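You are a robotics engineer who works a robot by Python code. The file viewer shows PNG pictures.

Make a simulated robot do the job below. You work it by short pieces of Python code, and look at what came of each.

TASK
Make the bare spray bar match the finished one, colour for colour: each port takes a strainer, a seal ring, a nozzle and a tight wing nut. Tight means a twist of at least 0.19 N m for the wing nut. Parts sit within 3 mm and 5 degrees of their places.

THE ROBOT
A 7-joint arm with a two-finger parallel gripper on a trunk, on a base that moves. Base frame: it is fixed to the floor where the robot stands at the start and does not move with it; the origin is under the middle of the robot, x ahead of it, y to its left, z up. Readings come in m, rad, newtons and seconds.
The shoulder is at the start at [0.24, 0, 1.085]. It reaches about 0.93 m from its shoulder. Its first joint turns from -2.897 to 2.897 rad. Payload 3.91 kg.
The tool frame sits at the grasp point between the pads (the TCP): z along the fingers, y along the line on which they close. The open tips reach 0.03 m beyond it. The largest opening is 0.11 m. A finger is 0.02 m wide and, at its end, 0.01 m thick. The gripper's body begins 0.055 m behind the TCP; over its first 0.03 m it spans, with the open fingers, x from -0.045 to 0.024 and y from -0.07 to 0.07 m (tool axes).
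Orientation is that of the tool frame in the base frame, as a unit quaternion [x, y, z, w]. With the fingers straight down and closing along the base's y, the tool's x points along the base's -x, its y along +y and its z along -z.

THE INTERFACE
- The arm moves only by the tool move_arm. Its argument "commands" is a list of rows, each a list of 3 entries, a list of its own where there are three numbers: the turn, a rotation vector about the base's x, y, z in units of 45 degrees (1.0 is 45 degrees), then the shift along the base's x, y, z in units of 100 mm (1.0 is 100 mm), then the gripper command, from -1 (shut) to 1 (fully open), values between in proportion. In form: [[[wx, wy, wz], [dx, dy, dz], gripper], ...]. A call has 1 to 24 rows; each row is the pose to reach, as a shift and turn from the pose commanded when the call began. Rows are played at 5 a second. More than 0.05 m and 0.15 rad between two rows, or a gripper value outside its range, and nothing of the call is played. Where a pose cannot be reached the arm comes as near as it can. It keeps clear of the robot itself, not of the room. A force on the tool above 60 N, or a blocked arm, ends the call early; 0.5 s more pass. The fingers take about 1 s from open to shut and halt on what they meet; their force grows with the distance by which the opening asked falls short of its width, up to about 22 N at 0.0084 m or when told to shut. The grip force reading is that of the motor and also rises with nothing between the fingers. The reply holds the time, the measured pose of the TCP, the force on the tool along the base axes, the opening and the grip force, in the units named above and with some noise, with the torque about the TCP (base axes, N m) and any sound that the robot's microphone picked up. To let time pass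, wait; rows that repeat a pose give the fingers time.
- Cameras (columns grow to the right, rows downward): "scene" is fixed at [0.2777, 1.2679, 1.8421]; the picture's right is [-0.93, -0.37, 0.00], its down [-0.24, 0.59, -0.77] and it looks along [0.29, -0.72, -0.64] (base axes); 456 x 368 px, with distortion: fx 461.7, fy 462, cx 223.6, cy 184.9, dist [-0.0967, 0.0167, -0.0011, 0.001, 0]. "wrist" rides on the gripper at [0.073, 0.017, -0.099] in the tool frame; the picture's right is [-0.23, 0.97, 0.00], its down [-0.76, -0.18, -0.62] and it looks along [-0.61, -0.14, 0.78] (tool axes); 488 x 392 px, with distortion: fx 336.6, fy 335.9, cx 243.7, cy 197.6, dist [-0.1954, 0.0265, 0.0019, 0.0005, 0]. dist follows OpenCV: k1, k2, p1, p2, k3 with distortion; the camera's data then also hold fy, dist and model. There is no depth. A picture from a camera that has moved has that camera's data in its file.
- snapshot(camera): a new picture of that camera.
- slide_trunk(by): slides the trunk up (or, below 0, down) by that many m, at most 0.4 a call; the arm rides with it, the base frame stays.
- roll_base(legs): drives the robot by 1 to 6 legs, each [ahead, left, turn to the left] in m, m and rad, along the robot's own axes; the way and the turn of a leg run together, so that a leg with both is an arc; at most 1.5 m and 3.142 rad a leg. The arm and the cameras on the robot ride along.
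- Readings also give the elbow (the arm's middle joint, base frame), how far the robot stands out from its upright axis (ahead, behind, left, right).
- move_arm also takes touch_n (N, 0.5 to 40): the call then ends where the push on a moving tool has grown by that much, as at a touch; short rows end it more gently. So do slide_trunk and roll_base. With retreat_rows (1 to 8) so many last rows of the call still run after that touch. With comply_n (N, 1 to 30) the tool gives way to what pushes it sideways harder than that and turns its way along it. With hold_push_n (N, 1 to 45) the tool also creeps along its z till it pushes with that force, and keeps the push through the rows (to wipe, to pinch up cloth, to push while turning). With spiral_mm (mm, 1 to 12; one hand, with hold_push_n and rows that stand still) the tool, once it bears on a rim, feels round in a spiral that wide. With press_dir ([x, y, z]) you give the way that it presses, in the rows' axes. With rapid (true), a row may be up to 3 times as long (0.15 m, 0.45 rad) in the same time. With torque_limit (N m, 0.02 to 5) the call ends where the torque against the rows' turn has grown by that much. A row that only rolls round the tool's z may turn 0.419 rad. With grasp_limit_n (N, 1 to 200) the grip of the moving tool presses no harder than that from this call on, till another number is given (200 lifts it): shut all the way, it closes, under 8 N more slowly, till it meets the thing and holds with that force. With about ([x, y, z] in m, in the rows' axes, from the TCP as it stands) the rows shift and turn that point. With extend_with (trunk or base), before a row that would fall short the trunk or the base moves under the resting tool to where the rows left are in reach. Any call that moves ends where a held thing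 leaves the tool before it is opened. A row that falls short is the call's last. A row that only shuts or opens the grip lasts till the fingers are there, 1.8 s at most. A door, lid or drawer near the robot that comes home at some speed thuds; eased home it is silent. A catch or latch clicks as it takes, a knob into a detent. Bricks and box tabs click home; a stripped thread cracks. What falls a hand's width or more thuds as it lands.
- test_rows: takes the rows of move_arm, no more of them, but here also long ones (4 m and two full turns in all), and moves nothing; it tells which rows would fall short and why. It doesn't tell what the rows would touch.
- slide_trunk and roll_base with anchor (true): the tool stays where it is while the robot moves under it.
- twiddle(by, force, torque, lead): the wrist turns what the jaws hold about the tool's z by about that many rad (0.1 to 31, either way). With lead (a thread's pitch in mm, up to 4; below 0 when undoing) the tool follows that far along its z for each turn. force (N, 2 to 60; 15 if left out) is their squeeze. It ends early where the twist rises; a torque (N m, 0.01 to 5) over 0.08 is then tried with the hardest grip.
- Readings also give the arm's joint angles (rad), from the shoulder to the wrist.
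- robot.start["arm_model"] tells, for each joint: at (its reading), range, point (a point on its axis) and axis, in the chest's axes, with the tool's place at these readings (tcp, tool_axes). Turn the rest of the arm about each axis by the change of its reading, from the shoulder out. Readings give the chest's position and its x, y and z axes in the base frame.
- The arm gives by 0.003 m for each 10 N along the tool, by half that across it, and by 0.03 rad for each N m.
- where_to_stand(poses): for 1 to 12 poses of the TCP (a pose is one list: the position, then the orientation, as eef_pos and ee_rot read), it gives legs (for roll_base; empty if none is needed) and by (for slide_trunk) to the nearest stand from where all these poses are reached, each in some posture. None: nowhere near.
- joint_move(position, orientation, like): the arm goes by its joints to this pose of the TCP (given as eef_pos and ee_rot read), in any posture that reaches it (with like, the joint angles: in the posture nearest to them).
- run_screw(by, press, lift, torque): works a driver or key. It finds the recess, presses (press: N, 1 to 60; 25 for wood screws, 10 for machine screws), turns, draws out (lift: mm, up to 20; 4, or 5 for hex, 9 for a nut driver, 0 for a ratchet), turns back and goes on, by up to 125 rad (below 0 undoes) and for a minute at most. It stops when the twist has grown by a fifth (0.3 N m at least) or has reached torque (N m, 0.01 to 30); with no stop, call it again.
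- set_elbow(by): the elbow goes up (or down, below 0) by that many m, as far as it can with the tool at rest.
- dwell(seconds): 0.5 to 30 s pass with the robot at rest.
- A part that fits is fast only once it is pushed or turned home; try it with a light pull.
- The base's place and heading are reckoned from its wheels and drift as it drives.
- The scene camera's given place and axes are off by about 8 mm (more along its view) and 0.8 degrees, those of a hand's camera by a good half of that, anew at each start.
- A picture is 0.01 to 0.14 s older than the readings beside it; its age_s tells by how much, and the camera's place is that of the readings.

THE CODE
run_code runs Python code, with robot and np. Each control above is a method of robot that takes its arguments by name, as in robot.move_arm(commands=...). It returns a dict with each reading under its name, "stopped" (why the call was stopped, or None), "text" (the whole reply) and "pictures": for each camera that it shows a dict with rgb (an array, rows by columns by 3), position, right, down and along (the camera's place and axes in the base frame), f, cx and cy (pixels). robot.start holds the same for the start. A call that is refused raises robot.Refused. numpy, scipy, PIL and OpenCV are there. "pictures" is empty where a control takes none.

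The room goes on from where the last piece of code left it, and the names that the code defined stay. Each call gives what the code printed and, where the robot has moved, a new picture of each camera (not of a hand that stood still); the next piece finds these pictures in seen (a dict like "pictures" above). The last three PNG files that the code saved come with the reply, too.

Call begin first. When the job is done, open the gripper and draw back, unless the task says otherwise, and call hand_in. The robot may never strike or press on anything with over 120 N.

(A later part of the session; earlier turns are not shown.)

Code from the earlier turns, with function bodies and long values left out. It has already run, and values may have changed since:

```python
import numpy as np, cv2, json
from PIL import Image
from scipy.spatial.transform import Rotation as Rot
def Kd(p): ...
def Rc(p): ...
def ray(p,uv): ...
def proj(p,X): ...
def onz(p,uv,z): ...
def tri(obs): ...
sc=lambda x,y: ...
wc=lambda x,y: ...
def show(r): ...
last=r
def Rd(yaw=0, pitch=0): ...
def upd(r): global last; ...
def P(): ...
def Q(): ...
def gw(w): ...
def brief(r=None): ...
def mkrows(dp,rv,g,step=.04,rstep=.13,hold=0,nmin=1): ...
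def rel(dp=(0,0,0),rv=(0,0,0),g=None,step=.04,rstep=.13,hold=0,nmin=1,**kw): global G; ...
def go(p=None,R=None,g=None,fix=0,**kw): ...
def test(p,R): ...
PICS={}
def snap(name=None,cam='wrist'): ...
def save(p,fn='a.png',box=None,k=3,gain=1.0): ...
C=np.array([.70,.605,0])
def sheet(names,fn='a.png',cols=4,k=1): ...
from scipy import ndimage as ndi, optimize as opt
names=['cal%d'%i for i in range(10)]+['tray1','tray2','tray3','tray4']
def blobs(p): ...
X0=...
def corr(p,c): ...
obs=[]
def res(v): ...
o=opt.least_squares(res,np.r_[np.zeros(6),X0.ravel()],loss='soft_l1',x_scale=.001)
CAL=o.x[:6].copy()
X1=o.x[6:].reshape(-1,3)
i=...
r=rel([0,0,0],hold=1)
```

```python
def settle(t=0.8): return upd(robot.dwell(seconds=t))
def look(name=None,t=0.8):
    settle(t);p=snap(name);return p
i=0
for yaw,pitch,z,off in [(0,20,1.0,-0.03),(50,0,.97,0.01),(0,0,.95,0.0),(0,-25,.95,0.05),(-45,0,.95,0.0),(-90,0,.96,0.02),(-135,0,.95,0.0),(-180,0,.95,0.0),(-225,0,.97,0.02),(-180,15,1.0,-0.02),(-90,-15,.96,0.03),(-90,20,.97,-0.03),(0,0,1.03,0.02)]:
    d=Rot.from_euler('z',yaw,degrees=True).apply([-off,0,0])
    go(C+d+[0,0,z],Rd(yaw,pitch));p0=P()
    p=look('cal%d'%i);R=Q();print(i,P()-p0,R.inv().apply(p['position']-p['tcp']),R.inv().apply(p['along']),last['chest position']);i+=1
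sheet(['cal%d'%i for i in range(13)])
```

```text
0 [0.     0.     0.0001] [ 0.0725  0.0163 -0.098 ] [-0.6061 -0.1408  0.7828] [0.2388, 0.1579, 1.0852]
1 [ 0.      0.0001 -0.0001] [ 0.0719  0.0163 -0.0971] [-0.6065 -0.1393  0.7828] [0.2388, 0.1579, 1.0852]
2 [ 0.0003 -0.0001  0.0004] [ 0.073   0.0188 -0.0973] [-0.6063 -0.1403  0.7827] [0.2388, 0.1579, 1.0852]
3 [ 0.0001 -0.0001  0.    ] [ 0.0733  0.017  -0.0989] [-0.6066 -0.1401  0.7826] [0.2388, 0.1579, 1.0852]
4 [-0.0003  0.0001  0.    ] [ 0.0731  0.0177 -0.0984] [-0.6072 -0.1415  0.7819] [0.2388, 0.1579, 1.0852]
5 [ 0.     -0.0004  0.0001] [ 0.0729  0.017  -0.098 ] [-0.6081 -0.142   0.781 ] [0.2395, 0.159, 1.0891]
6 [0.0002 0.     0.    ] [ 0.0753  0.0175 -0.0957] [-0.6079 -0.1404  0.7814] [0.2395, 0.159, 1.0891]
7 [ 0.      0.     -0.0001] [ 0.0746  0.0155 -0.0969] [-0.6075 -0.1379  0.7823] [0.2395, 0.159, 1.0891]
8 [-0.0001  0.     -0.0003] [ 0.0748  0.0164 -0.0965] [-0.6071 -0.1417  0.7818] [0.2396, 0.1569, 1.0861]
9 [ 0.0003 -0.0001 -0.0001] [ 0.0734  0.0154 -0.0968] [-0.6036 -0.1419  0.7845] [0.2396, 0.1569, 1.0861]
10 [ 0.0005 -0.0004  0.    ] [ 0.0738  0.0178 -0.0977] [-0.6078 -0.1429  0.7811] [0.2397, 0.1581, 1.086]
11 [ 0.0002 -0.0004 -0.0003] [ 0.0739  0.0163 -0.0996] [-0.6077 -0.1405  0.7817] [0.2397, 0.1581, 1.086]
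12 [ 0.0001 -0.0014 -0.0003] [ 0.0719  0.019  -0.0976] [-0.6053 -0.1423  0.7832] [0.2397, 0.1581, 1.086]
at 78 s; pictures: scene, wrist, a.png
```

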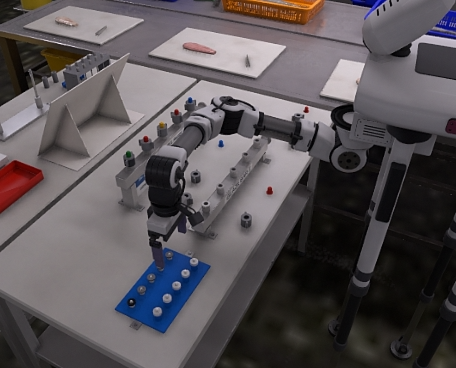

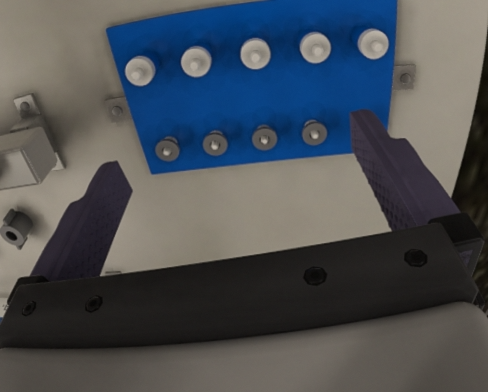

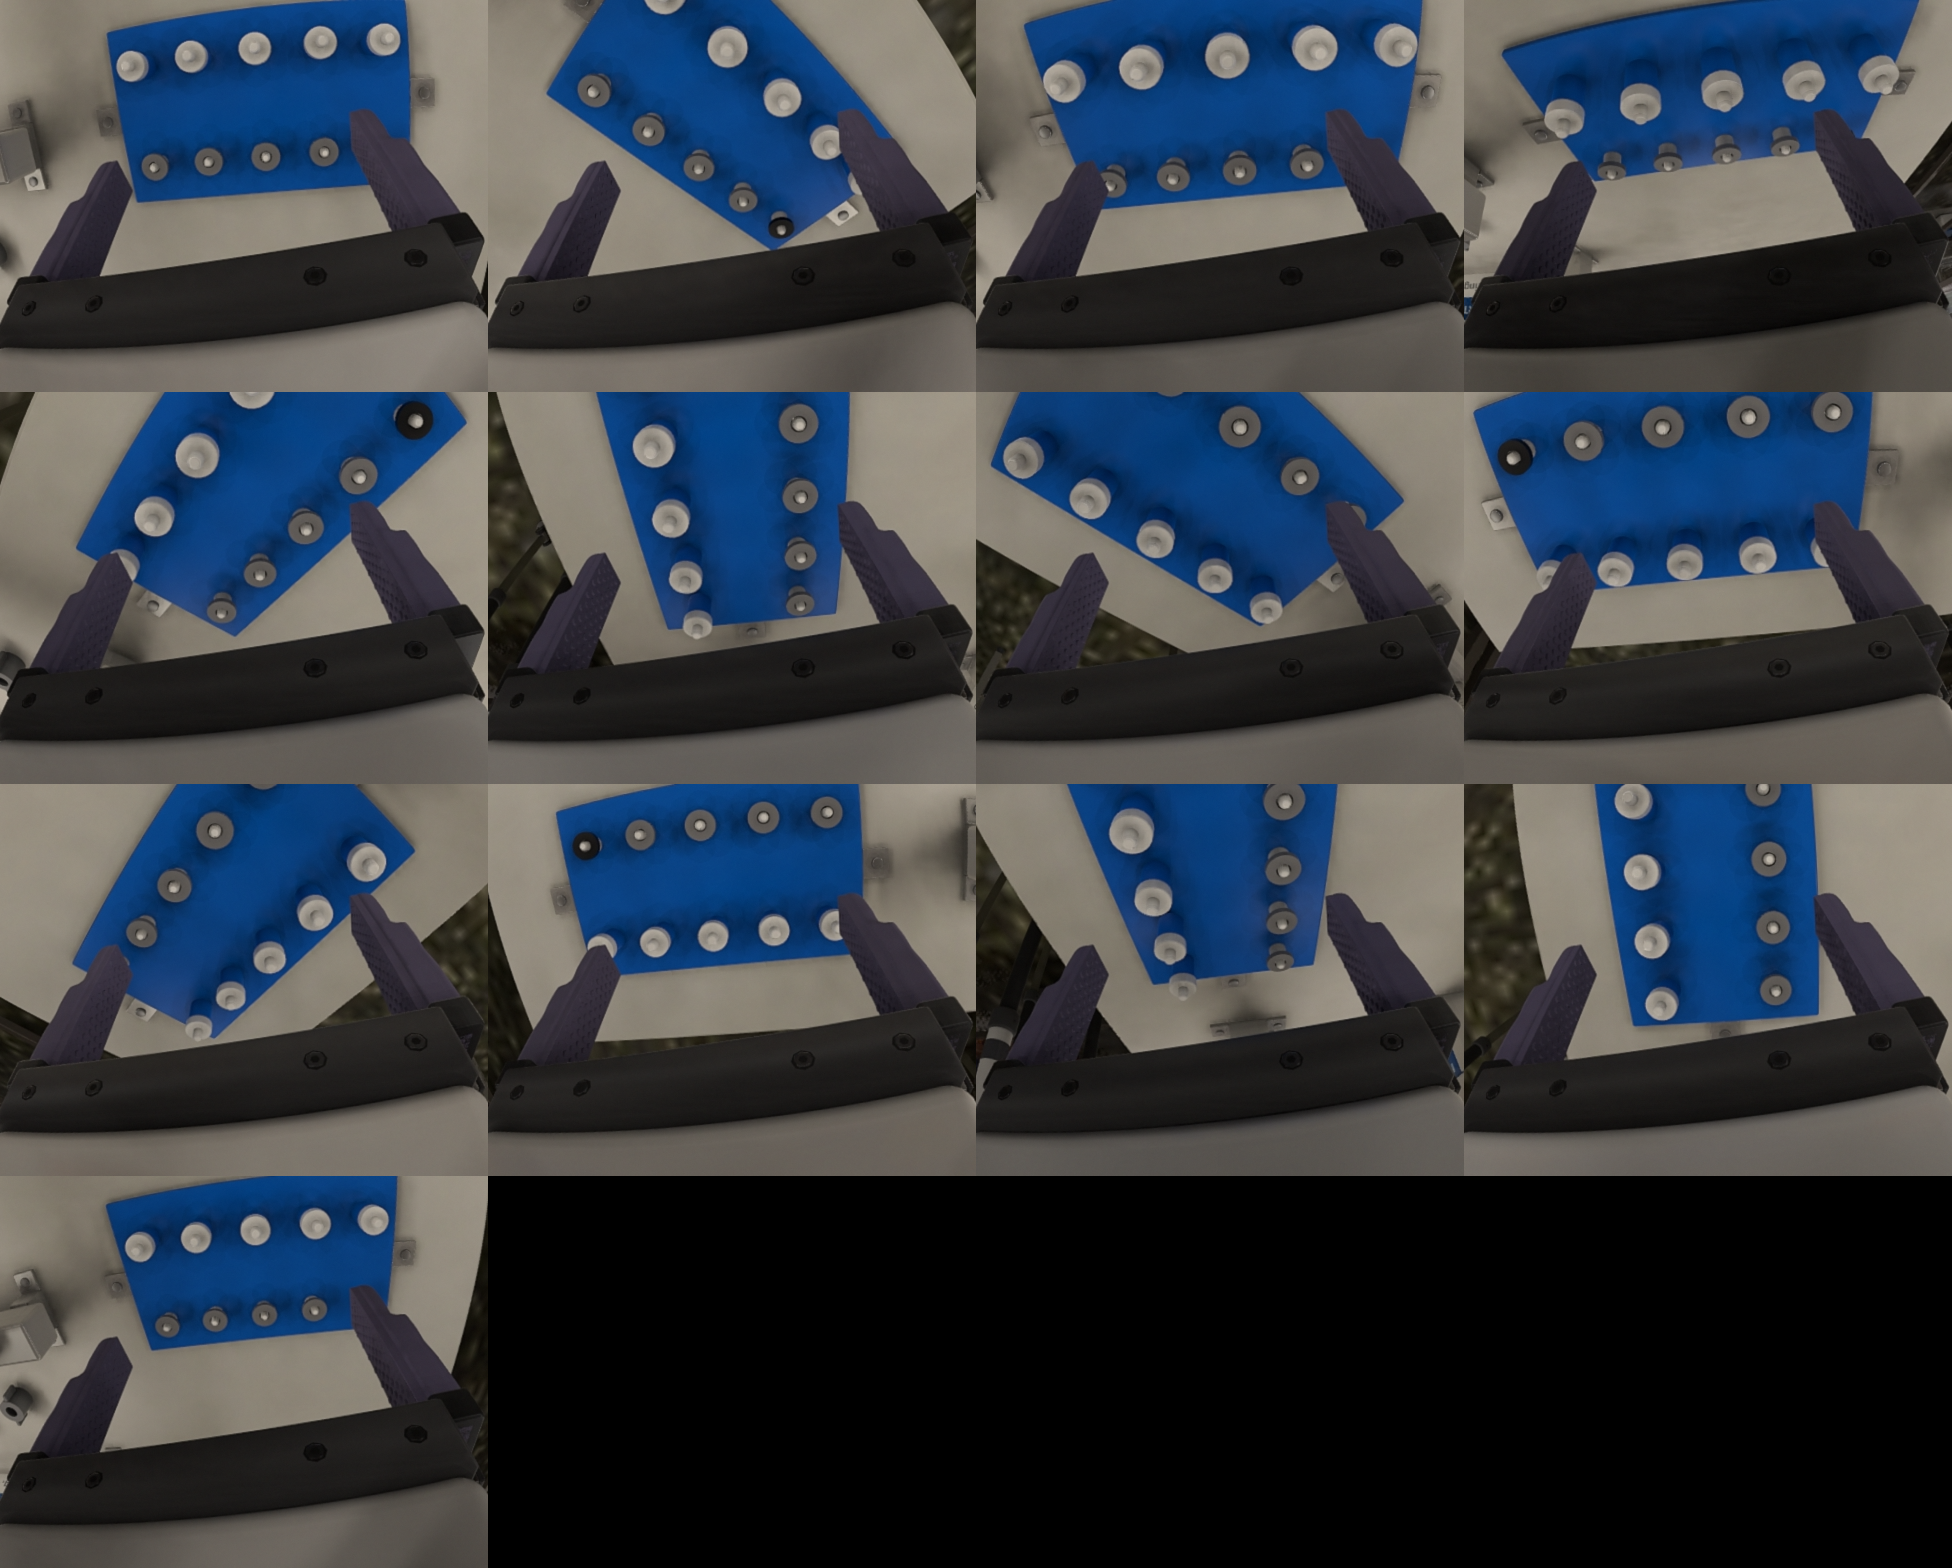

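```python
def fproj(p,X):
    Y=(np.atleast_2d(X)-p['position'])@Rc(p);x=Y[:,0]/Y[:,2];y=Y[:,1]/Y[:,2];k1,k2,p1,p2,k3=p['dist']
    r2=x*x+y*y;f=1+k1*r2+k2*r2*r2
    return np.c_[p['f']*(x*f+2*p1*x*y+p2*(r2+2*x*x))+p['cx'],p['fy']*(y*f+p1*(r2+2*y*y)+2*p2*x*y)+p['cy']]
T0=np.array([.073,.017,-.098]);a=np.array([-.6068,-.1415,.7821]);a/=np.linalg.norm(a);rr=np.array([-.2265,.974,0]);rr-=a*(a@rr);rr/=np.linalg.norm(rr);RT0=np.array([rr,np.cross(a,rr),a]).T
def fromtcp(p):
    q=dict(p);R=Rot.from_quat(p['q']).as_matrix();q['position']=p['tcp']+R@T0;q['right'],q['down'],q['along']=(R@RT0).T;return q
def edges(img,u,nrm,w=3,sign=0):
    t=np.arange(-w,w+.01,.25);pts=u[:,None,:]+t[None,:,None]*nrm[:,None,:]
    f=lambda d:ndi.map_coordinates(img,[(pts+d*nrm[:,None,:])[...,1],(pts+d*nrm[:,None,:])[...,0]],order=3,mode='nearest',prefilter=False)
    g=f(.6)-f(-.6);g=np.abs(g) if sign==0 else g*sign
    j=g.argmax(1);ok=(j>0)&(j<len(t)-1)&(u[:,0]>3)&(u[:,0]<484)&(u[:,1]>3)&(u[:,1]<388);jj=np.clip(j,1,len(t)-2);I=np.arange(len(u))
    a,b,c=g[I,jj-1],g[I,jj],g[I,jj+1];d=.5*(a-c)/np.minimum(a-2*b+c,-1e-9)
    return u+(t[jj]+d*.25)[:,None]*nrm,b*ok
def circ(c,r,th): return np.c_[c[0]+r*np.cos(th),c[1]+r*np.sin(th),np.full(len(th),c[2])]
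def cnorm(p,c,r,th):
    u=fproj(p,circ(c,r,th));t=fproj(p,circ(c,r,th+.01))-u;n=np.c_[t[:,1],-t[:,0]];n/=np.linalg.norm(n,axis=1)[:,None]
    o=fproj(p,circ(c,r*1.05,th))-u;n*=np.sign((n*o).sum(1))[:,None];return u,n
TH=np.linspace(0,2*np.pi,36,endpoint=False)
names=['cal%d'%i for i in range(13)]
# params: cal6, xy*10, strainer(z0,z1,r), ring(z0,z1,r)
def unpack(v): return v[:6],v[6:26].reshape(10,2),v[26:29],v[29:32]
def collect(v,base,w):
    c,xy,S,Rg=unpack(v);E=[]
    for n in names:
        p=corr(base(PICS[n]),c);im=PICS[n]['rgb'].astype(float);red=im[...,0];bl=im[...,2]-im[...,0]
        for j in range(9):
            z0,z1,r=S if j<5 else Rg
            d=p['position'][:2]-xy[j];vis=(np.cos(TH)*d[0]+np.sin(TH)*d[1])-r
            for top in (1,0):
                th=TH[vis<0] if top else TH[vis>0]
                if not len(th): continue
                u,nr=cnorm(p,[*xy[j],z1 if top else z0],r,th);e,g=edges(red,u,nr,w,-1)
                o=e+3*nr;b=ndi.map_coordinates(bl,[o[:,1],o[:,0]],order=1);i_=e-3*nr;bi=ndi.map_coordinates(bl,[i_[:,1],i_[:,0]],order=1)
                ok=(g>8)&(b>35)&(bi<8)
                if ok.sum(): E.append((n,j,top,th[ok],e[ok],nr[ok]))
    return E
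def resE(v,E,base):
    c,xy,S,Rg=unpack(v);cp={n:corr(base(PICS[n]),c) for n in names};out=[]
    for n,j,top,th,e,nr in E:
        z0,z1,r=S if j<5 else Rg
        out.append(((fproj(cp[n],circ([*xy[j],z1 if top else z0],r,th))-e)*nr).sum(1))
    return np.concatenate(out)
FIT={}
for nm,base in [('cam',lambda p:p),('tcp',fromtcp)]:
    v=np.r_[CAL,X1[:,:2].ravel(),.879,.885,.011,.867,.870,.01]
    for w in (5,4,3):
        E=collect(v,base,w);o=opt.least_squares(resE,v,args=(E,base),loss='soft_l1',f_scale=.5,x_scale=.001,max_nfev=15);v=o.x
    print(nm,len(o.fun),np.sqrt(np.mean(o.fun**2)),np.median(abs(o.fun)));print(*unpack(v),sep='\n');FIT[nm]=(v,E)
```

```text
cam 3299 0.854007288877699 0.3959750990052956
[ 0.0043  0.0003 -0.0151 -0.0037  0.0109 -0.0084]
[[  0.6582   0.5312]
 [  0.6626   0.5769]
 [  0.6669   0.6227]
 [  0.6711   0.6684]
 [  0.6755   0.7143]
 [  0.7394   0.5236]
 [  0.7438   0.5692]
 [  0.7481   0.6149]
 [  0.7524   0.6606]
 [180.7626  -0.0119]]
[0.8771 0.8851 0.0113]
[0.8706 0.8709 0.0113]
tcp 3331 0.885440855301563 0.5919952728660434
[ 0.0045  0.0003 -0.0158 -0.0032  0.0066 -0.0006]
[[   0.6565    0.5312]
 [   0.6613    0.5768]
 [   0.6661    0.6226]
 [   0.6708    0.6684]
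 [   0.6755    0.714 ]
 [   0.738     0.5224]
 [   0.7428    0.5683]
 [   0.7476    0.6141]
 [   0.7523    0.6599]
 [-125.7672  123.5161]]
[0.8777 0.8859 0.0112]
[0.8709 0.8712 0.0114]
at 78 s; pictures: none, as the robot has not moved
```

```python
v,E=FIT['cam'];v=v.copy();v[24:26]=[.7567,.7064]
N=len(names)
def resF(x,E,base,sp=.001,sr=.002):
    c,xy,S,Rg=unpack(x);D=x[32:].reshape(N,6);cp={n:corr(corr(base(PICS[n]),c),D[i]) for i,n in enumerate(names)};out=[]
    for n,j,top,th,e,nr in E:
        z0,z1,r=S if j<5 else Rg
        out.append(((fproj(cp[n],circ([*xy[j],z1 if top else z0],r,th))-e)*nr).sum(1))
    return np.concatenate(out+[(D/[sp,sp,sp,sr,sr,sr]).ravel()*.5,(x[24:26]-[.7567,.7064])*1000])
import time;t=time.time()
for nm,base in [('cam',lambda p:p),('tcp',fromtcp)]:
    x=np.r_[v,np.zeros(6*N)]
    o=opt.least_squares(resF,x,args=(E,base),loss='soft_l1',f_scale=.5,x_scale=.001,max_nfev=12);x=o.x
    f=o.fun[:-6*N-2];print(nm,np.sqrt(np.mean(f**2)),np.median(abs(f)),time.time()-t);print(*unpack(x),sep='\n')
    c=x[:6];D=x[32:].reshape(N,6)
    for i,n in enumerate(names):
        p0=corr(base(PICS[n]),c);p1=corr(p0,D[i])
        # error of a point at the finger tips, world axes
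        tip=PICS[n]['tcp']+Rot.from_quat(PICS[n]['q']).apply([0,0,.08]);l=(tip-p0['position'])@Rc(p0)
        print(n,np.round((p1['position']+Rc(p1)@l-tip)*1000,2),np.round(Rc(p0)@D[i,3:]*1000,1))
    FIT[nm+'F']=x
```

```text
cam 0.2700801381969713 0.08511317525857223 50.624727964401245
[ 0.0048 -0.0007 -0.0099 -0.0017  0.0066 -0.0011]
[[0.6585 0.5333]
 [0.6631 0.578 ]
 [0.6677 0.6227]
 [0.6724 0.6675]
 [0.677  0.7122]
 [0.738  0.525 ]
 [0.7427 0.5697]
 [0.7473 0.6145]
 [0.7519 0.6592]
 [0.7567 0.7064]]
[0.8763 0.8844 0.011 ]
[0.87   0.8701 0.0111]
cal0 [ 0.08  0.31 -0.69] [ 0.1 -0.5  1.4]
cal1 [-0.63  0.03  0.76] [ 0.4 -0.2 -1.6]
cal2 [ 0.66 -0.92 -0.2 ] [-0.2 -0.4 -0.2]
cal3 [ 0.07  0.14 -0.6 ] [-0.2 -0.1 -0.3]
cal4 [-0.4   0.35 -0.09] [0.1 1.3 1.2]
cal5 [0.25 0.33 0.68] [ 0.3 -0.4  0.1]
cal6 [-1.49  0.04  0.65] [ 0.3  0.8 -0.8]
cal7 [ 0.47 -0.01  0.58] [ 0.8  0.3 -1.1]
cal8 [-0.44  0.35  0.68] [0.5 0.8 0.2]
cal9 [ 0.35 -0.11  0.27] [-0.1 -0.5  0.3]
cal10 [ 0.29  0.16 -1.09] [ 0.1 -0.9  1.3]
cal11 [ 0.64  0.38 -1.32] [ 1.  -0.7 -1.5]
cal12 [ 0.29 -0.48  0.47] [0.2 0.1 0.7]
tcp 0.27006850605460103 0.0852367165547498 106.08995795249939
[ 0.0043 -0.0004 -0.0115 -0.0017  0.0076 -0.001 ]
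[[0.6576 0.5325]
 [0.6623 0.5773]
 [0.6669 0.6222]
 [0.6715 0.667 ]
 [0.6761 0.712 ]
 [0.7374 0.5242]
 [0.7421 0.5691]
 [0.7467 0.6139]
 [0.7513 0.6588]
 [0.7567 0.7064]]
[0.8776 0.8857 0.011 ]
[0.8713 0.8714 0.0112]
cal0 [-0.19 -0.6  -0.5 ] [-0.1 -0.3 -0.1]
cal1 [-0.29  0.42  0.24] [-0.1 -0.1  0.1]
cal2 [ 0.34  0.66 -0.56] [ 0.3 -0.2  0.1]
cal3 [-0.57  0.    0.72] [ 0.8 -0.4 -0.3]
cal4 [-0.08  0.08  0.69] [-0.2  0.1 -0.3]
cal5 [-0.47 -1.12  1.21] [-0.6  0.5  0.7]
cal6 [-0.52  0.03 -1.1 ] [0.7 0.5 1.1]
cal7 [ 0.66  0.02 -0.19] [-0.8 -0.1 -0.7]
cal8 [ 0.05 -0.74 -0.34] [0.6 0.1 0.3]
cal9 [ 0.91  0.79 -0.42] [ 0.6 -2.1  0.2]
cal10 [ 0.18 -0.56 -0.81] [-0.7 -0.1  0.4]
cal11 [-0.45 -0.31  0.83] [ 0.4 -0.  -0.5]
cal12 [0.68 0.93 0.48] [ 0.6  0.5 -0.5]
at 78 s; pictures: none, as the robot has not moved
```

```python
def avgpose(p):
    a=fromtcp(p);q=dict(p);q['position']=(np.array(p['position'])+a['position'])/2
    U,_,Vt=np.linalg.svd(Rc(p)+Rc(a));q['right'],q['down'],q['along']=(U@Vt).T;return q
# nominal mount = mean of the given camera poses in the tool frame
allp=[p for n,p in PICS.items() if n.startswith('cal')]
T0=np.mean([Rot.from_quat(p['q']).inv().apply(p['position']-p['tcp']) for p in allp],0)
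U,_,Vt=np.linalg.svd(sum(Rot.from_quat(p['q']).as_matrix().T@Rc(p) for p in allp));RT0=U@Vt
print(T0,RT0.T)
BP={n:avgpose(PICS[n]) for n in names}
def resG(x):
    c,xy,S,Rg=unpack(x);D=x[32:].reshape(N,6);cp={n:corr(corr(BP[n],c),D[i]) for i,n in enumerate(names)};out=[]
    for n,j,top,th,e,nr in E:
        z0,z1,r=S if j<5 else Rg
        out.append(((fproj(cp[n],circ([*xy[j],z1 if top else z0],r,th))-e)*nr).sum(1))
    return np.concatenate(out+[(D/np.array([.0005]*3+[.0015]*3)).ravel()*.4,(x[24:26]-[.756,.704])*1000,[(np.linalg.norm(xy[4]-xy[0])-.18)*5000]])
o=opt.least_squares(resG,(FIT['camF']+FIT['tcpF'])/2,loss='soft_l1',f_scale=.5,x_scale=.001,max_nfev=12);x=o.x
print(*unpack(x),sep='\n');CAL=x[:6].copy();TRAY=x[6:26].reshape(10,2).copy();TRAY[9]=TRAY[8]+(TRAY[8]-TRAY[5])/3
TC=T0+RT0@CAL[:3];RTC=RT0@Rot.from_rotvec(CAL[3:]).as_matrix();print('cam in tool',TC,RTC.T)
def cam(p): return corr(avgpose(p),CAL)
def camtool(p):
    q=dict(p);q['position']=TC;q['right'],q['down'],q['along']=RTC.T;return q
# finger tip corners in the tool frame, on the planes y=+-0.055
ct=camtool(PICS['cal0'])
for uv,y in [((351,483),-.055),((398,572),-.055),((1050,338),.055),((1056,445),.055)]:
    o_,v_=ray(ct,wc(*uv));print(o_+v_*(y-o_[1])/v_[1])
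```

```text
[ 0.0734  0.017  -0.0976] [[-0.2266  0.974  -0.0003]
 [-0.7619 -0.1775 -0.6229]
 [-0.6068 -0.1409  0.7823]]
[ 0.0045  0.0002 -0.0111 -0.0018  0.0071 -0.0015]
[[0.6581 0.5329]
 [0.6627 0.5777]
 [0.6673 0.6224]
 [0.672  0.6672]
 [0.6766 0.712 ]
 [0.7377 0.5247]
 [0.7424 0.5695]
 [0.747  0.6142]
 [0.7515 0.659 ]
 [0.7561 0.704 ]]
[0.8777 0.8858 0.011 ]
[0.8714 0.8715 0.0111]
cam in tool [ 0.079   0.023  -0.1064] [[-0.2212  0.9752 -0.0049]
 [-0.7611 -0.1757 -0.6243]
 [-0.6097 -0.1343  0.7811]]
[ 0.0102 -0.055   0.0282]
[-0.0086 -0.055   0.0285]
[0.0119 0.055  0.0252]
[-0.0061  0.055   0.0249]
at 78 s; pictures: none, as the robot has not moved
```

```python
go([.80,.45,1.02],Rd(0))
for w in (.08,.05,.022,0.0):
    rel(g=gw(w),hold=2);p=look('fw%d'%(w*1000));print(w,last['width'],last['finger_force'])
sheet([PICS[n]['rgb'][80:290,90:420] for n in ['fw80','fw50','fw22','fw0']],cols=2,k=3)
```

```text
0.08 0.0798 0.1
0.05 0.0502 0.1
0.022 0.022 0.0
0.0 0.0 17.8
at 88 s; pictures: scene, wrist, a.png
```

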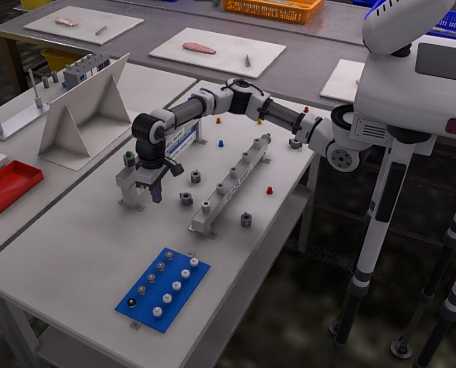

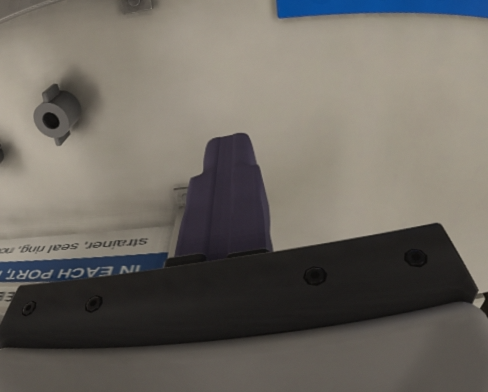

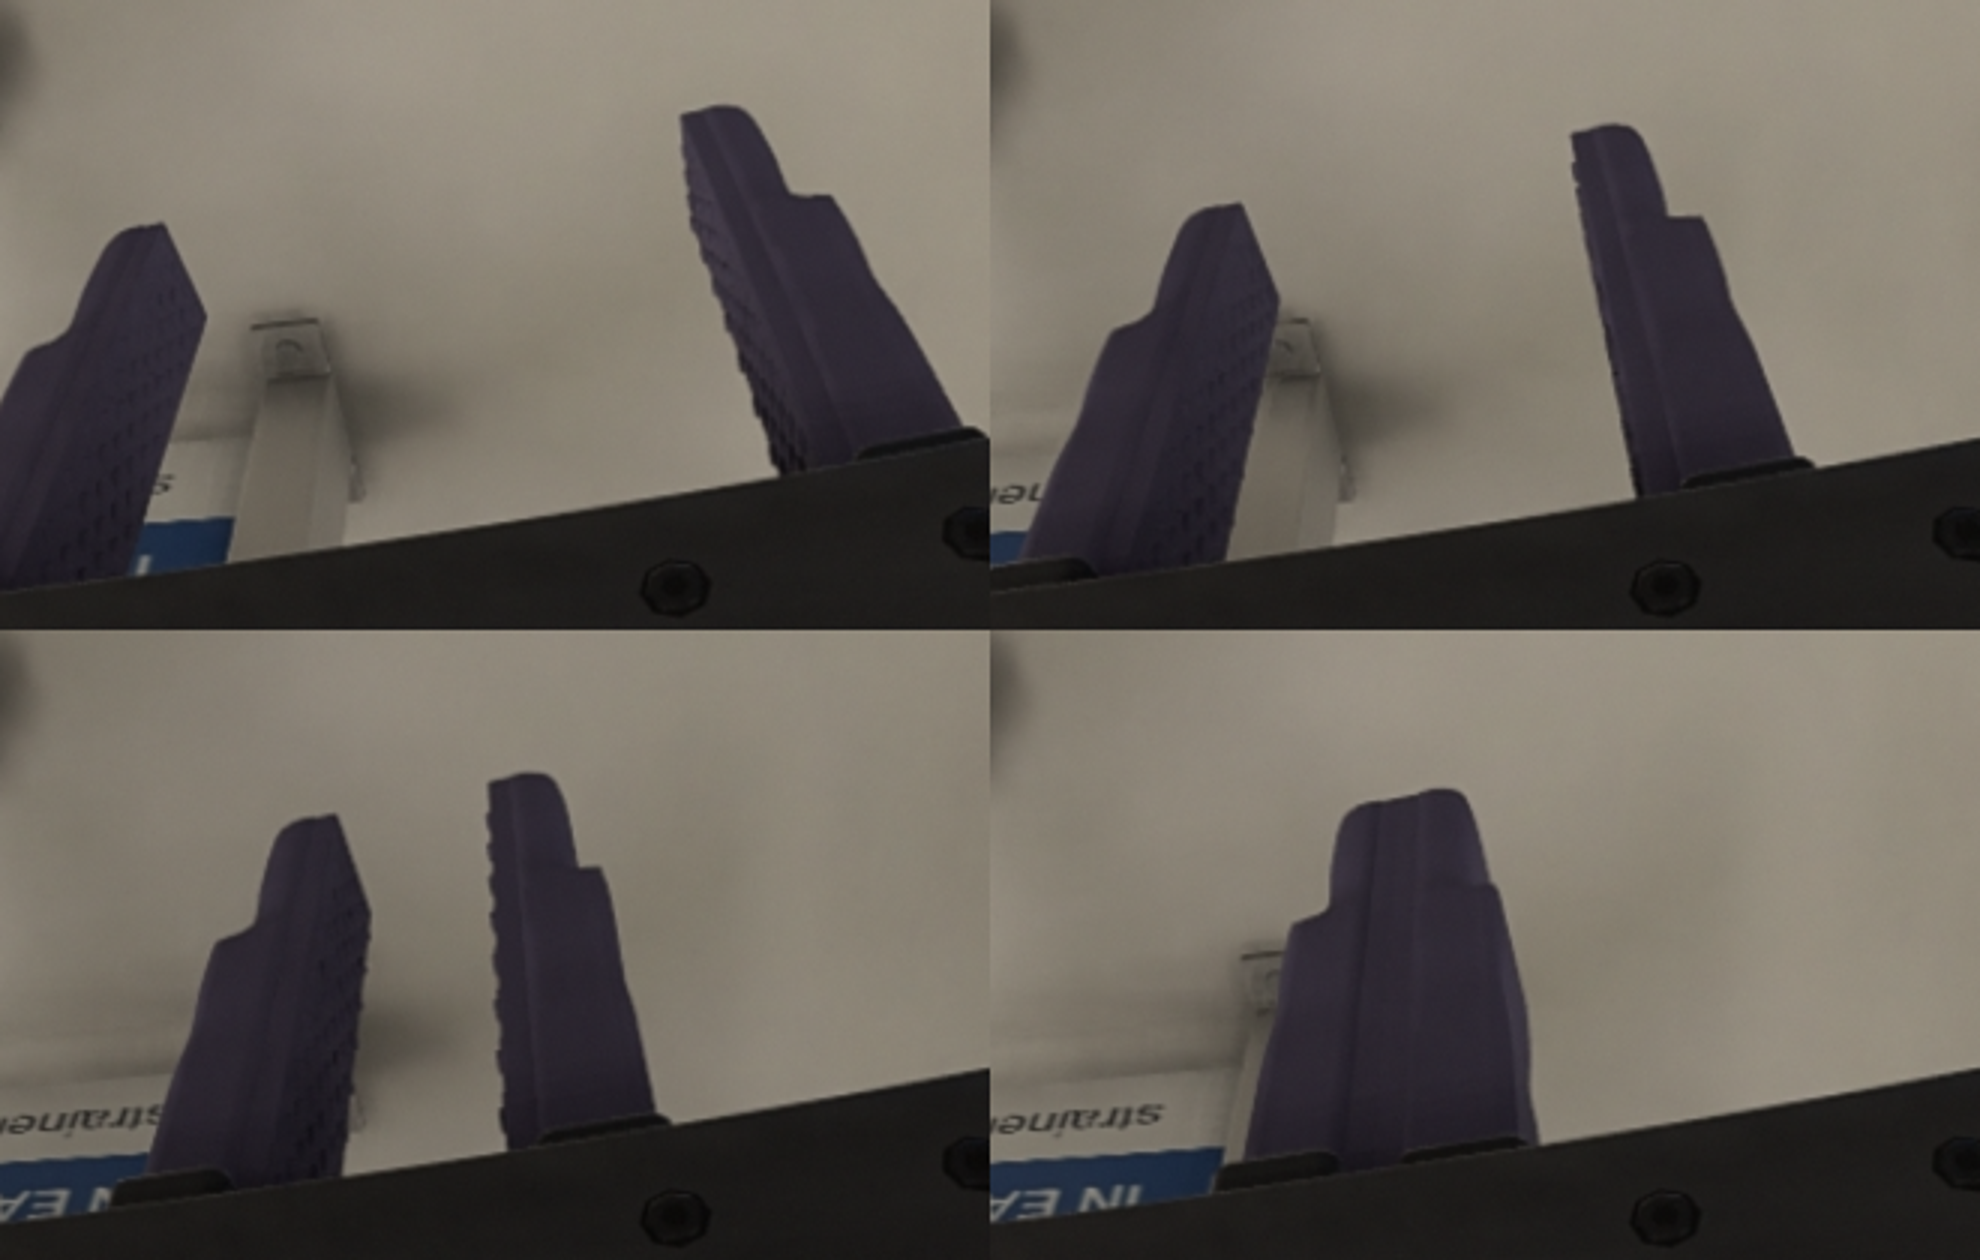

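```python
f=lambda x,y,i:(90+(x-990*(i%2)+.5)/3-.5,80+(y-630*(i//2)+.5)/3-.5)
def shifted(dy):
    q=dict(ct);q['position']=TC-[0,dy,0];return q
LN=[(-.05495,wc(351,483)),(-.0399,f(164,222,0)),(-.0251,f(1242,203,1)),(-.011,f(336,814,2))]
LF=[(-.05495,wc(398,572)),(-.0399,f(207,317,0)),(-.0251,f(1280,299,1)),(-.011,f(372,913,2))]
RN=[(.05495,wc(1050,338)),(.0399,f(681,115,0)),(.0251,f(1570,133,1)),(.011,f(488,781,2))]
for L in (LN,LF,RN): print(tri([(shifted(d),uv) for d,uv in L]))
go([.80,.45,.895],Rd(0));settle();brief()
r=rel([0,0,-.025],step=.0012,touch_n=2);brief();settle();brief()
rel([0,0,.04]);brief()
```

```text
(array([ 0.0097, -0.0007,  0.0296]), [0.00016300177582450107, 0.00010253969883789039, 0.00019930272910602756, 0.00015078184684016877])
(array([-0.0089, -0.0003,  0.0288]), [7.974575659549631e-05, 0.0001944256999970974, 7.759475852424624e-05, 6.68188064849401e-05])
(array([0.0102, 0.001 , 0.0289]), [0.00018118093215451712, 0.00015301174568862482, 0.00018211373879160748, 0.00014100359184069777])
t 89.7 p [0.7989, 0.4508, 0.8957] ypr [ 0.1 -0.1 -0.3] F [0.6, 0.1, 0.8] T [-0.01, 0.0, 0.0] w 0.0 17.1 stop None q [0.241, 1.609, -1.573, 1.627, -1.536, 1.573, -1.761]
    mean force: [0.0, 0.08, -0.02]
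t 93.2 p [0.7993, 0.4505, 0.8799] ypr [ 0.1 -0.1 -0.3] F [-0.1, 0.6, 0.2] T [0.01, 0.0, 0.0] w 0.0 17.4 stop stopped in row 15: the force on the tool changed by as much as was asked; the commanded pose now lies on the row's line, as far along as the tool got q [0.241, 1.59, -1.593, 1.628, -1.555, 1.552, -1.759]
    joints allow a turn about the tool's z of: [4.712, -1.222] | stopped in row 15: the force on the tool changed by as much as was asked; the commanded pose now lies on the row's line, as far along as the tool got
t 94.0 p [0.7993, 0.4505, 0.8799] ypr [ 0.1 -0.1 -0.3] F [0.3, 0.1, 0.8] T [0.0, -0.01, 0.03] w 0.0 17.2 stop None q [0.241, 1.59, -1.593, 1.628, -1.557, 1.552, -1.759]
    mean force: [-0.14, 0.01, 0.05]
t 94.6 p [0.7983, 0.4502, 0.9188] ypr [ 0.1 -0.2 -0.3] F [0.3, 0.2, -0.4] T [-0.01, -0.01, 0.04] w 0.0 17.2 stop None q [0.243, 1.642, -1.543, 1.628, -1.501, 1.599, -1.759]
    joints allow a turn about the tool's z of: [4.887, -1.222]
at 95 s; pictures: scene, wrist
```

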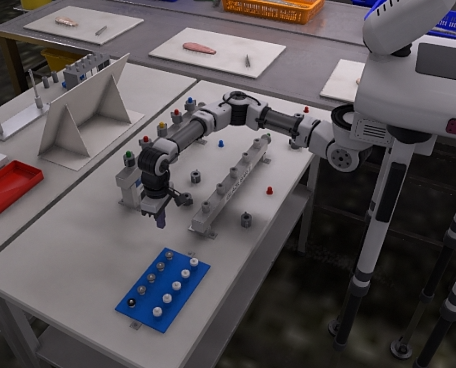

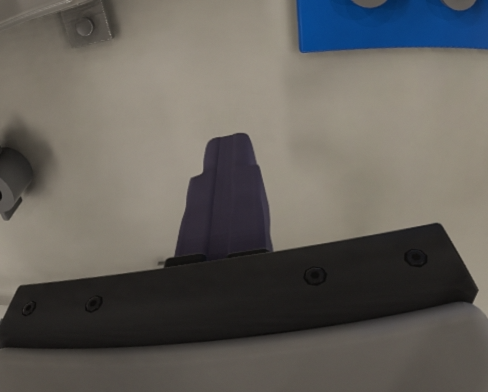

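```python
go([.75,.42,1.03],Rd(0),g=1)
PORT0=np.array([[.7007,.3524],[.6929,.2614],[.6847,.1696],[.6762,.0779],[.6674,-.0153]])+[-.008,.005]
for i,xy in enumerate(PORT0):
    go([*xy,1.0],Rd(-6));look('pa%d'%i);brief()
    go([xy[0]-.03,xy[1]-.02,.995],Rd(-6,-15));look('pb%d'%i)
sheet([PICS[a+str(i)]['rgb'][20:260,90:410] for a in ('pa','pb') for i in range(5)],cols=3,k=2)
```

```text
t 98.4 p [0.6913, 0.3569, 0.9995] ypr [-5.8 -0.1  0.1] F [-1.1, 0.8, 0.5] T [-0.01, -0.03, 0.02] w 0.1097 0.1 stop None q [0.553, 1.745, -1.344, 2.093, -1.307, 1.676, -1.47]
    mean force: [-0.08, -0.03, 0.01]
t 101.8 p [0.6854, 0.2662, 1.0006] ypr [-6.1 -0.2 -0.1] F [0.2, 0.2, 0.6] T [-0.01, 0.01, 0.02] w 0.1097 0.0 stop None q [0.826, 1.71, -1.276, 2.222, -1.279, 1.719, -1.599]
    mean force: [-0.03, -0.2, -0.22]
t 105.0 p [0.6755, 0.1746, 0.9988] ypr [-6.2 -0.2 -0.3] F [0.2, -0.7, 0.6] T [0.0, -0.04, -0.01] w 0.1097 0.1 stop None q [1.119, 1.703, -1.267, 2.313, -1.272, 1.705, -1.803]
    mean force: [-0.13, 0.15, 0.02]
t 108.4 p [0.669, 0.0828, 1.0006] ypr [-5.6  0.1  0.1] F [-0.4, 0.0, -0.5] T [-0.01, -0.03, -0.02] w 0.1097 0.0 stop None q [1.395, 1.709, -1.262, 2.302, -1.257, 1.703, -2.094]
    mean force: [0.35, 0.26, 0.12]
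t 111.8 p [0.6611, -0.01, 1.0012] ypr [-6.  -0.2  0.1] F [0.3, -0.6, 0.2] T [-0.01, 0.02, 0.01] w 0.1097 0.0 stop None q [1.616, 1.717, -1.292, 2.229, -1.283, 1.693, -2.389]
    mean force: [0.2, 0.41, -0.28]
at 113 s; pictures: scene, wrist, a.png
```

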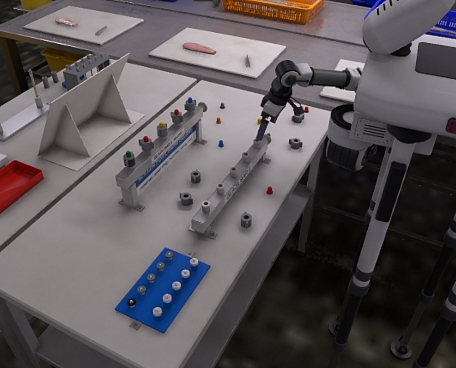

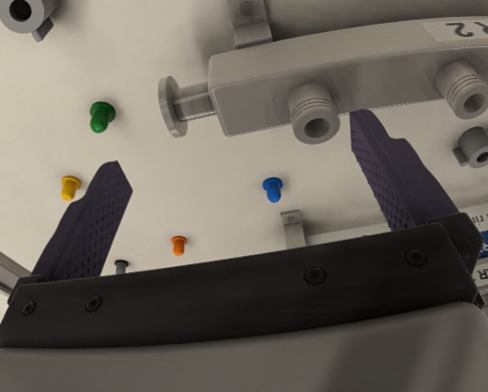

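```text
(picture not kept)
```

```python
sh=lambda x,y:(90+(x%640+.5)/2-.5,20+(y%480+.5)/2-.5)
CL={0:[('pa0',323,203),('pb0',1695,708)],1:[('pa1',972,187),('pb1',423,1185),('pb0',1383,775),('pa0',18,271)],2:[('pa2',1618,190),('pb2',1070,1177),('pb1',108,1249),('pa1',664,258)],3:[('pa3',343,661),('pb3',1717,1172),('pb2',755,1242),('pa2',1309,261)],4:[('pa4',990,647),('pb4',454,1654),('pb3',1400,1239),('pa3',29,732)]}
PX=[]
for i,L in CL.items():
    X,e=tri([(cam(PICS[n]),sh(x,y)) for n,x,y in L]);PX.append(X);print(X,np.round(e,4))
PX=np.array(PX)
def gray(p): return p['rgb'].astype(float).mean(2)
def draw(p,curves,fn=None,box=None,k=5,gain=1.3):
    im=np.clip(p['rgb']*gain,0,255).astype(np.uint8);box=box or (0,0,488,392)
    im=np.array(Image.fromarray(im).crop(box).resize(((box[2]-box[0])*k,(box[3]-box[1])*k),Image.BICUBIC))
    for ci,u in enumerate(curves):
        for x,y in (np.atleast_2d(u)-box[:2]+.5)*k-.5:
            if np.isfinite(x+y) and abs(x)<1e4 and abs(y)<1e4: cv2.circle(im,(int(round(x)),int(round(y))),1,[(255,0,0),(0,255,0),(0,255,255),(255,255,0),(255,0,255)][ci%5],-1)
    if fn: Image.fromarray(im).save(fn)
    return im
def fitcircs(cps,x0,model,ws=(4,3,2),gmin=3,prior=None):
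    # model(x,p)-> list of (centre,r,angles,sign,image)
    x=np.array(x0,float)
    for w in ws:
        E=[]
        for p in cps:
            Ep=[]
            for c,r,th,sg,img in model(x,p):
                u,n=cnorm(p,c,r,th);e,g=edges(img,u,n,w,sg);ok=g>gmin;Ep.append((th[ok],e[ok],n[ok]))
            E.append(Ep)
        def rs(x):
            out=[]
            for p,Ep in zip(cps,E):
                for (c,r,_,_,_),(th,e,n) in zip(model(x,p),Ep):
                    if len(th): out.append(((fproj(p,circ(c,r,th))-e)*n).sum(1))
            if prior: out.append(prior(x))
            return np.concatenate(out)
        o=opt.least_squares(rs,x,loss='cauchy',f_scale=.4,x_scale=.001,max_nfev=30);x=o.x
    return x,np.median(abs(o.fun)),len(o.fun)
def far(p,c,half=80,n=20):
    d=np.array(c[:2])-p['position'][:2];return np.arctan2(d[1],d[0])+np.radians(np.linspace(-half,half,n))
def prep(p):
    q=cam(p);q['g']=gray(p);q['ch']=[p['rgb'][...,i].astype(float) for i in range(3)];return q
mport=lambda x,p:[(x[:3],x[3],TH,1,p['g']),(x[:3],x[4],far(p,x,60),1,p['g'])]
for i in range(5):
    cps=[prep(PICS[n]) for n,_,_ in CL[i]]
    x,m,n=fitcircs(cps,[*PX[i],.007,.0125],mport);print(x,m,n)
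    for p in cps[:2]:
        y,m,n=fitcircs([p],x,mport,prior=lambda y:np.array([(y[2]-.94)*1e5]));print('   ',y,m)
p=cps[0];draw(p,[fproj(p,circ(x,x[3],TH)),fproj(p,circ(x,x[4],TH))],'a.png',(200,40,330,150),8);
```

```text
[0.6925 0.3687 0.9422] [0.0006 0.0006]
[0.6818 0.2794 0.9446] [0.0004 0.0001 0.0006 0.0003]
[0.6723 0.1899 0.9448] [0.0006 0.0003 0.0003 0.0004]
[0.6632 0.1004 0.9443] [0.0007 0.0002 0.0005 0.0004]
[0.6538 0.0108 0.9446] [0.0005 0.0006 0.0003 0.0007]
[0.6929 0.3683 0.9422 0.0071 0.0125] 0.22263009114915625 108
    [0.6939 0.3679 0.94   0.0071 0.0126] 0.05461460407445922
    [0.695  0.3692 0.94   0.0071 0.0124] 0.04336935971993536
[0.6827 0.2795 0.944  0.0069 0.0122] 0.25638143202702 173
    [0.6844 0.2792 0.94   0.0071 0.0127] 0.05476839146925212
    [0.6867 0.2795 0.94   0.0071 0.0126] 0.05995877979929933
[0.6728 0.1895 0.9447 0.0068 0.012 ] 0.17530740587899252 195
    [0.6745 0.19   0.94   0.0071 0.0126] 0.07163053471452165
    [0.6773 0.1895 0.94   0.0071 0.0125] 0.04329147525777427
[0.6634 0.1002 0.9449 0.0069 0.0122] 0.3699013178540195 205
    [0.666  0.1004 0.94   0.0071 0.0127] 0.06134805182449414
    [0.6681 0.1002 0.94   0.0071 0.0125] 0.07589415379655072
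[0.6537 0.0106 0.9454 0.0069 0.0122] 0.264273804899829 202
    [0.6559 0.0102 0.94   0.0071 0.0127] 0.05219446579896859
    [0.6584 0.0113 0.94   0.0071 0.0125] 0.08419286722369104
at 113 s; pictures: a.png
```

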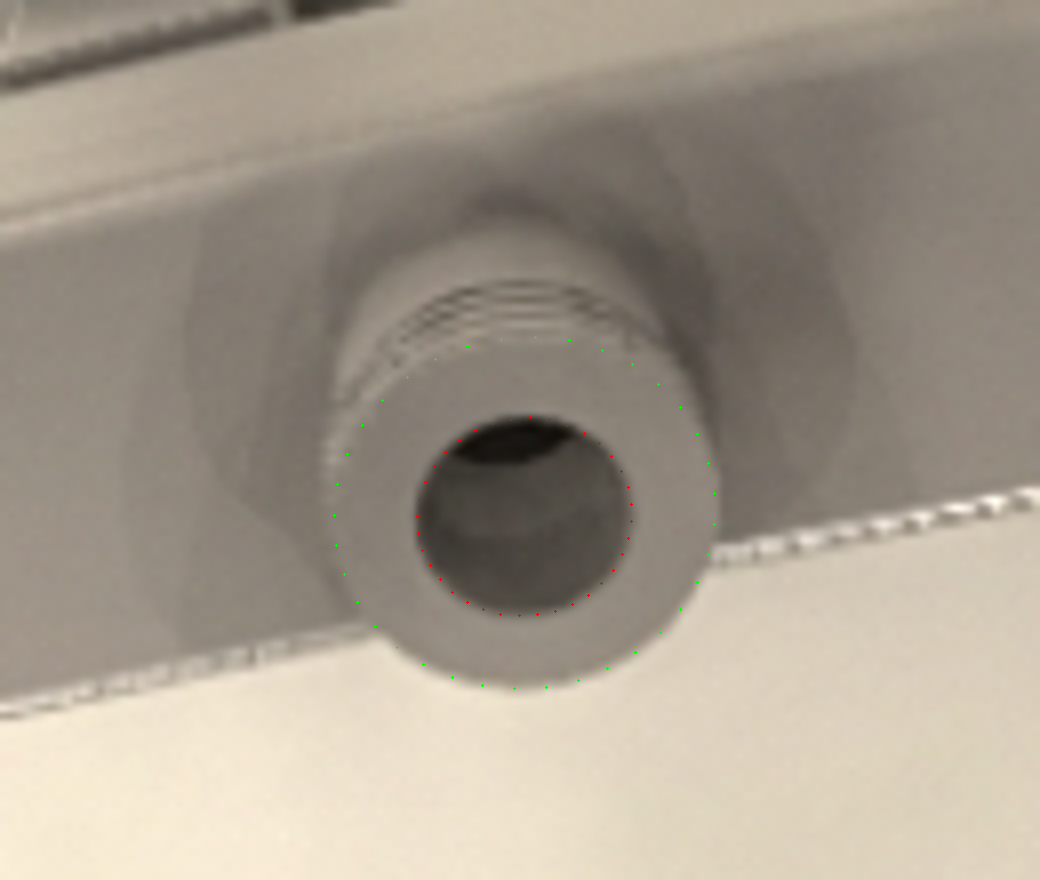

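```python
PORT=np.array([[.6916,.3687],[.6822,.2792],[.6728,.1897],[.6634,.1002],[.6540,.0107]]);ZP=.9447
go([.66,-.01,1.03],Rd(0))
go([.64,-.16,1.0],Rd(-20));look('sv0');brief()
go([.60,-.30,.99],Rd(-40));look('sv1');brief()
go([.56,-.37,.97],Rd(-50));look('sv2');brief()
go([.70,-.22,.97],Rd(-30));look('sv3');brief()
sheet(['sv0','sv1','sv2','sv3'],cols=2,k=2)
```

```text
t 116.4 p [0.6398, -0.1613, 0.999] ypr [-20.1  -0.1   0.6] F [0.3, 0.1, -0.3] T [0.02, -0.02, 0.01] w 0.1097 0.0 stop None q [1.817, 1.691, -1.33, 1.983, -1.356, 1.733, -2.592]
    mean force: [0.17, 0.01, -0.44]
t 118.5 p [0.5997, -0.2983, 0.9895] ypr [-39.9  -0.2  -0.3] F [-0.3, 0.7, -0.2] T [-0.02, -0.01, 0.0] w 0.1097 0.0 stop None q [1.888, 1.684, -1.391, 1.669, -1.445, 1.735, -2.648]
    mean force: [-0.19, 0.07, 0.04]
t 120.4 p [0.56, -0.3715, 0.9702] ypr [-49.9   0.1  -0. ] F [-0.2, 0.1, -1.6] T [0.0, 0.02, 0.01] w 0.1097 0.0 stop None q [1.909, 1.663, -1.436, 1.471, -1.492, 1.716, -2.702]
    mean force: [0.4, -0.09, -0.08]
t 122.8 p [0.7007, -0.2195, 0.9711] ypr [-30.5   0.4   0. ] F [0.1, 0.7, 0.3] T [0.02, -0.01, 0.01] w 0.1097 0.1 stop None q [1.655, 1.674, -1.433, 1.688, -1.449, 1.7, -2.566]
    mean force: [0.13, -0.1, -0.07]
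at 123 s; pictures: scene, wrist, a.png
```

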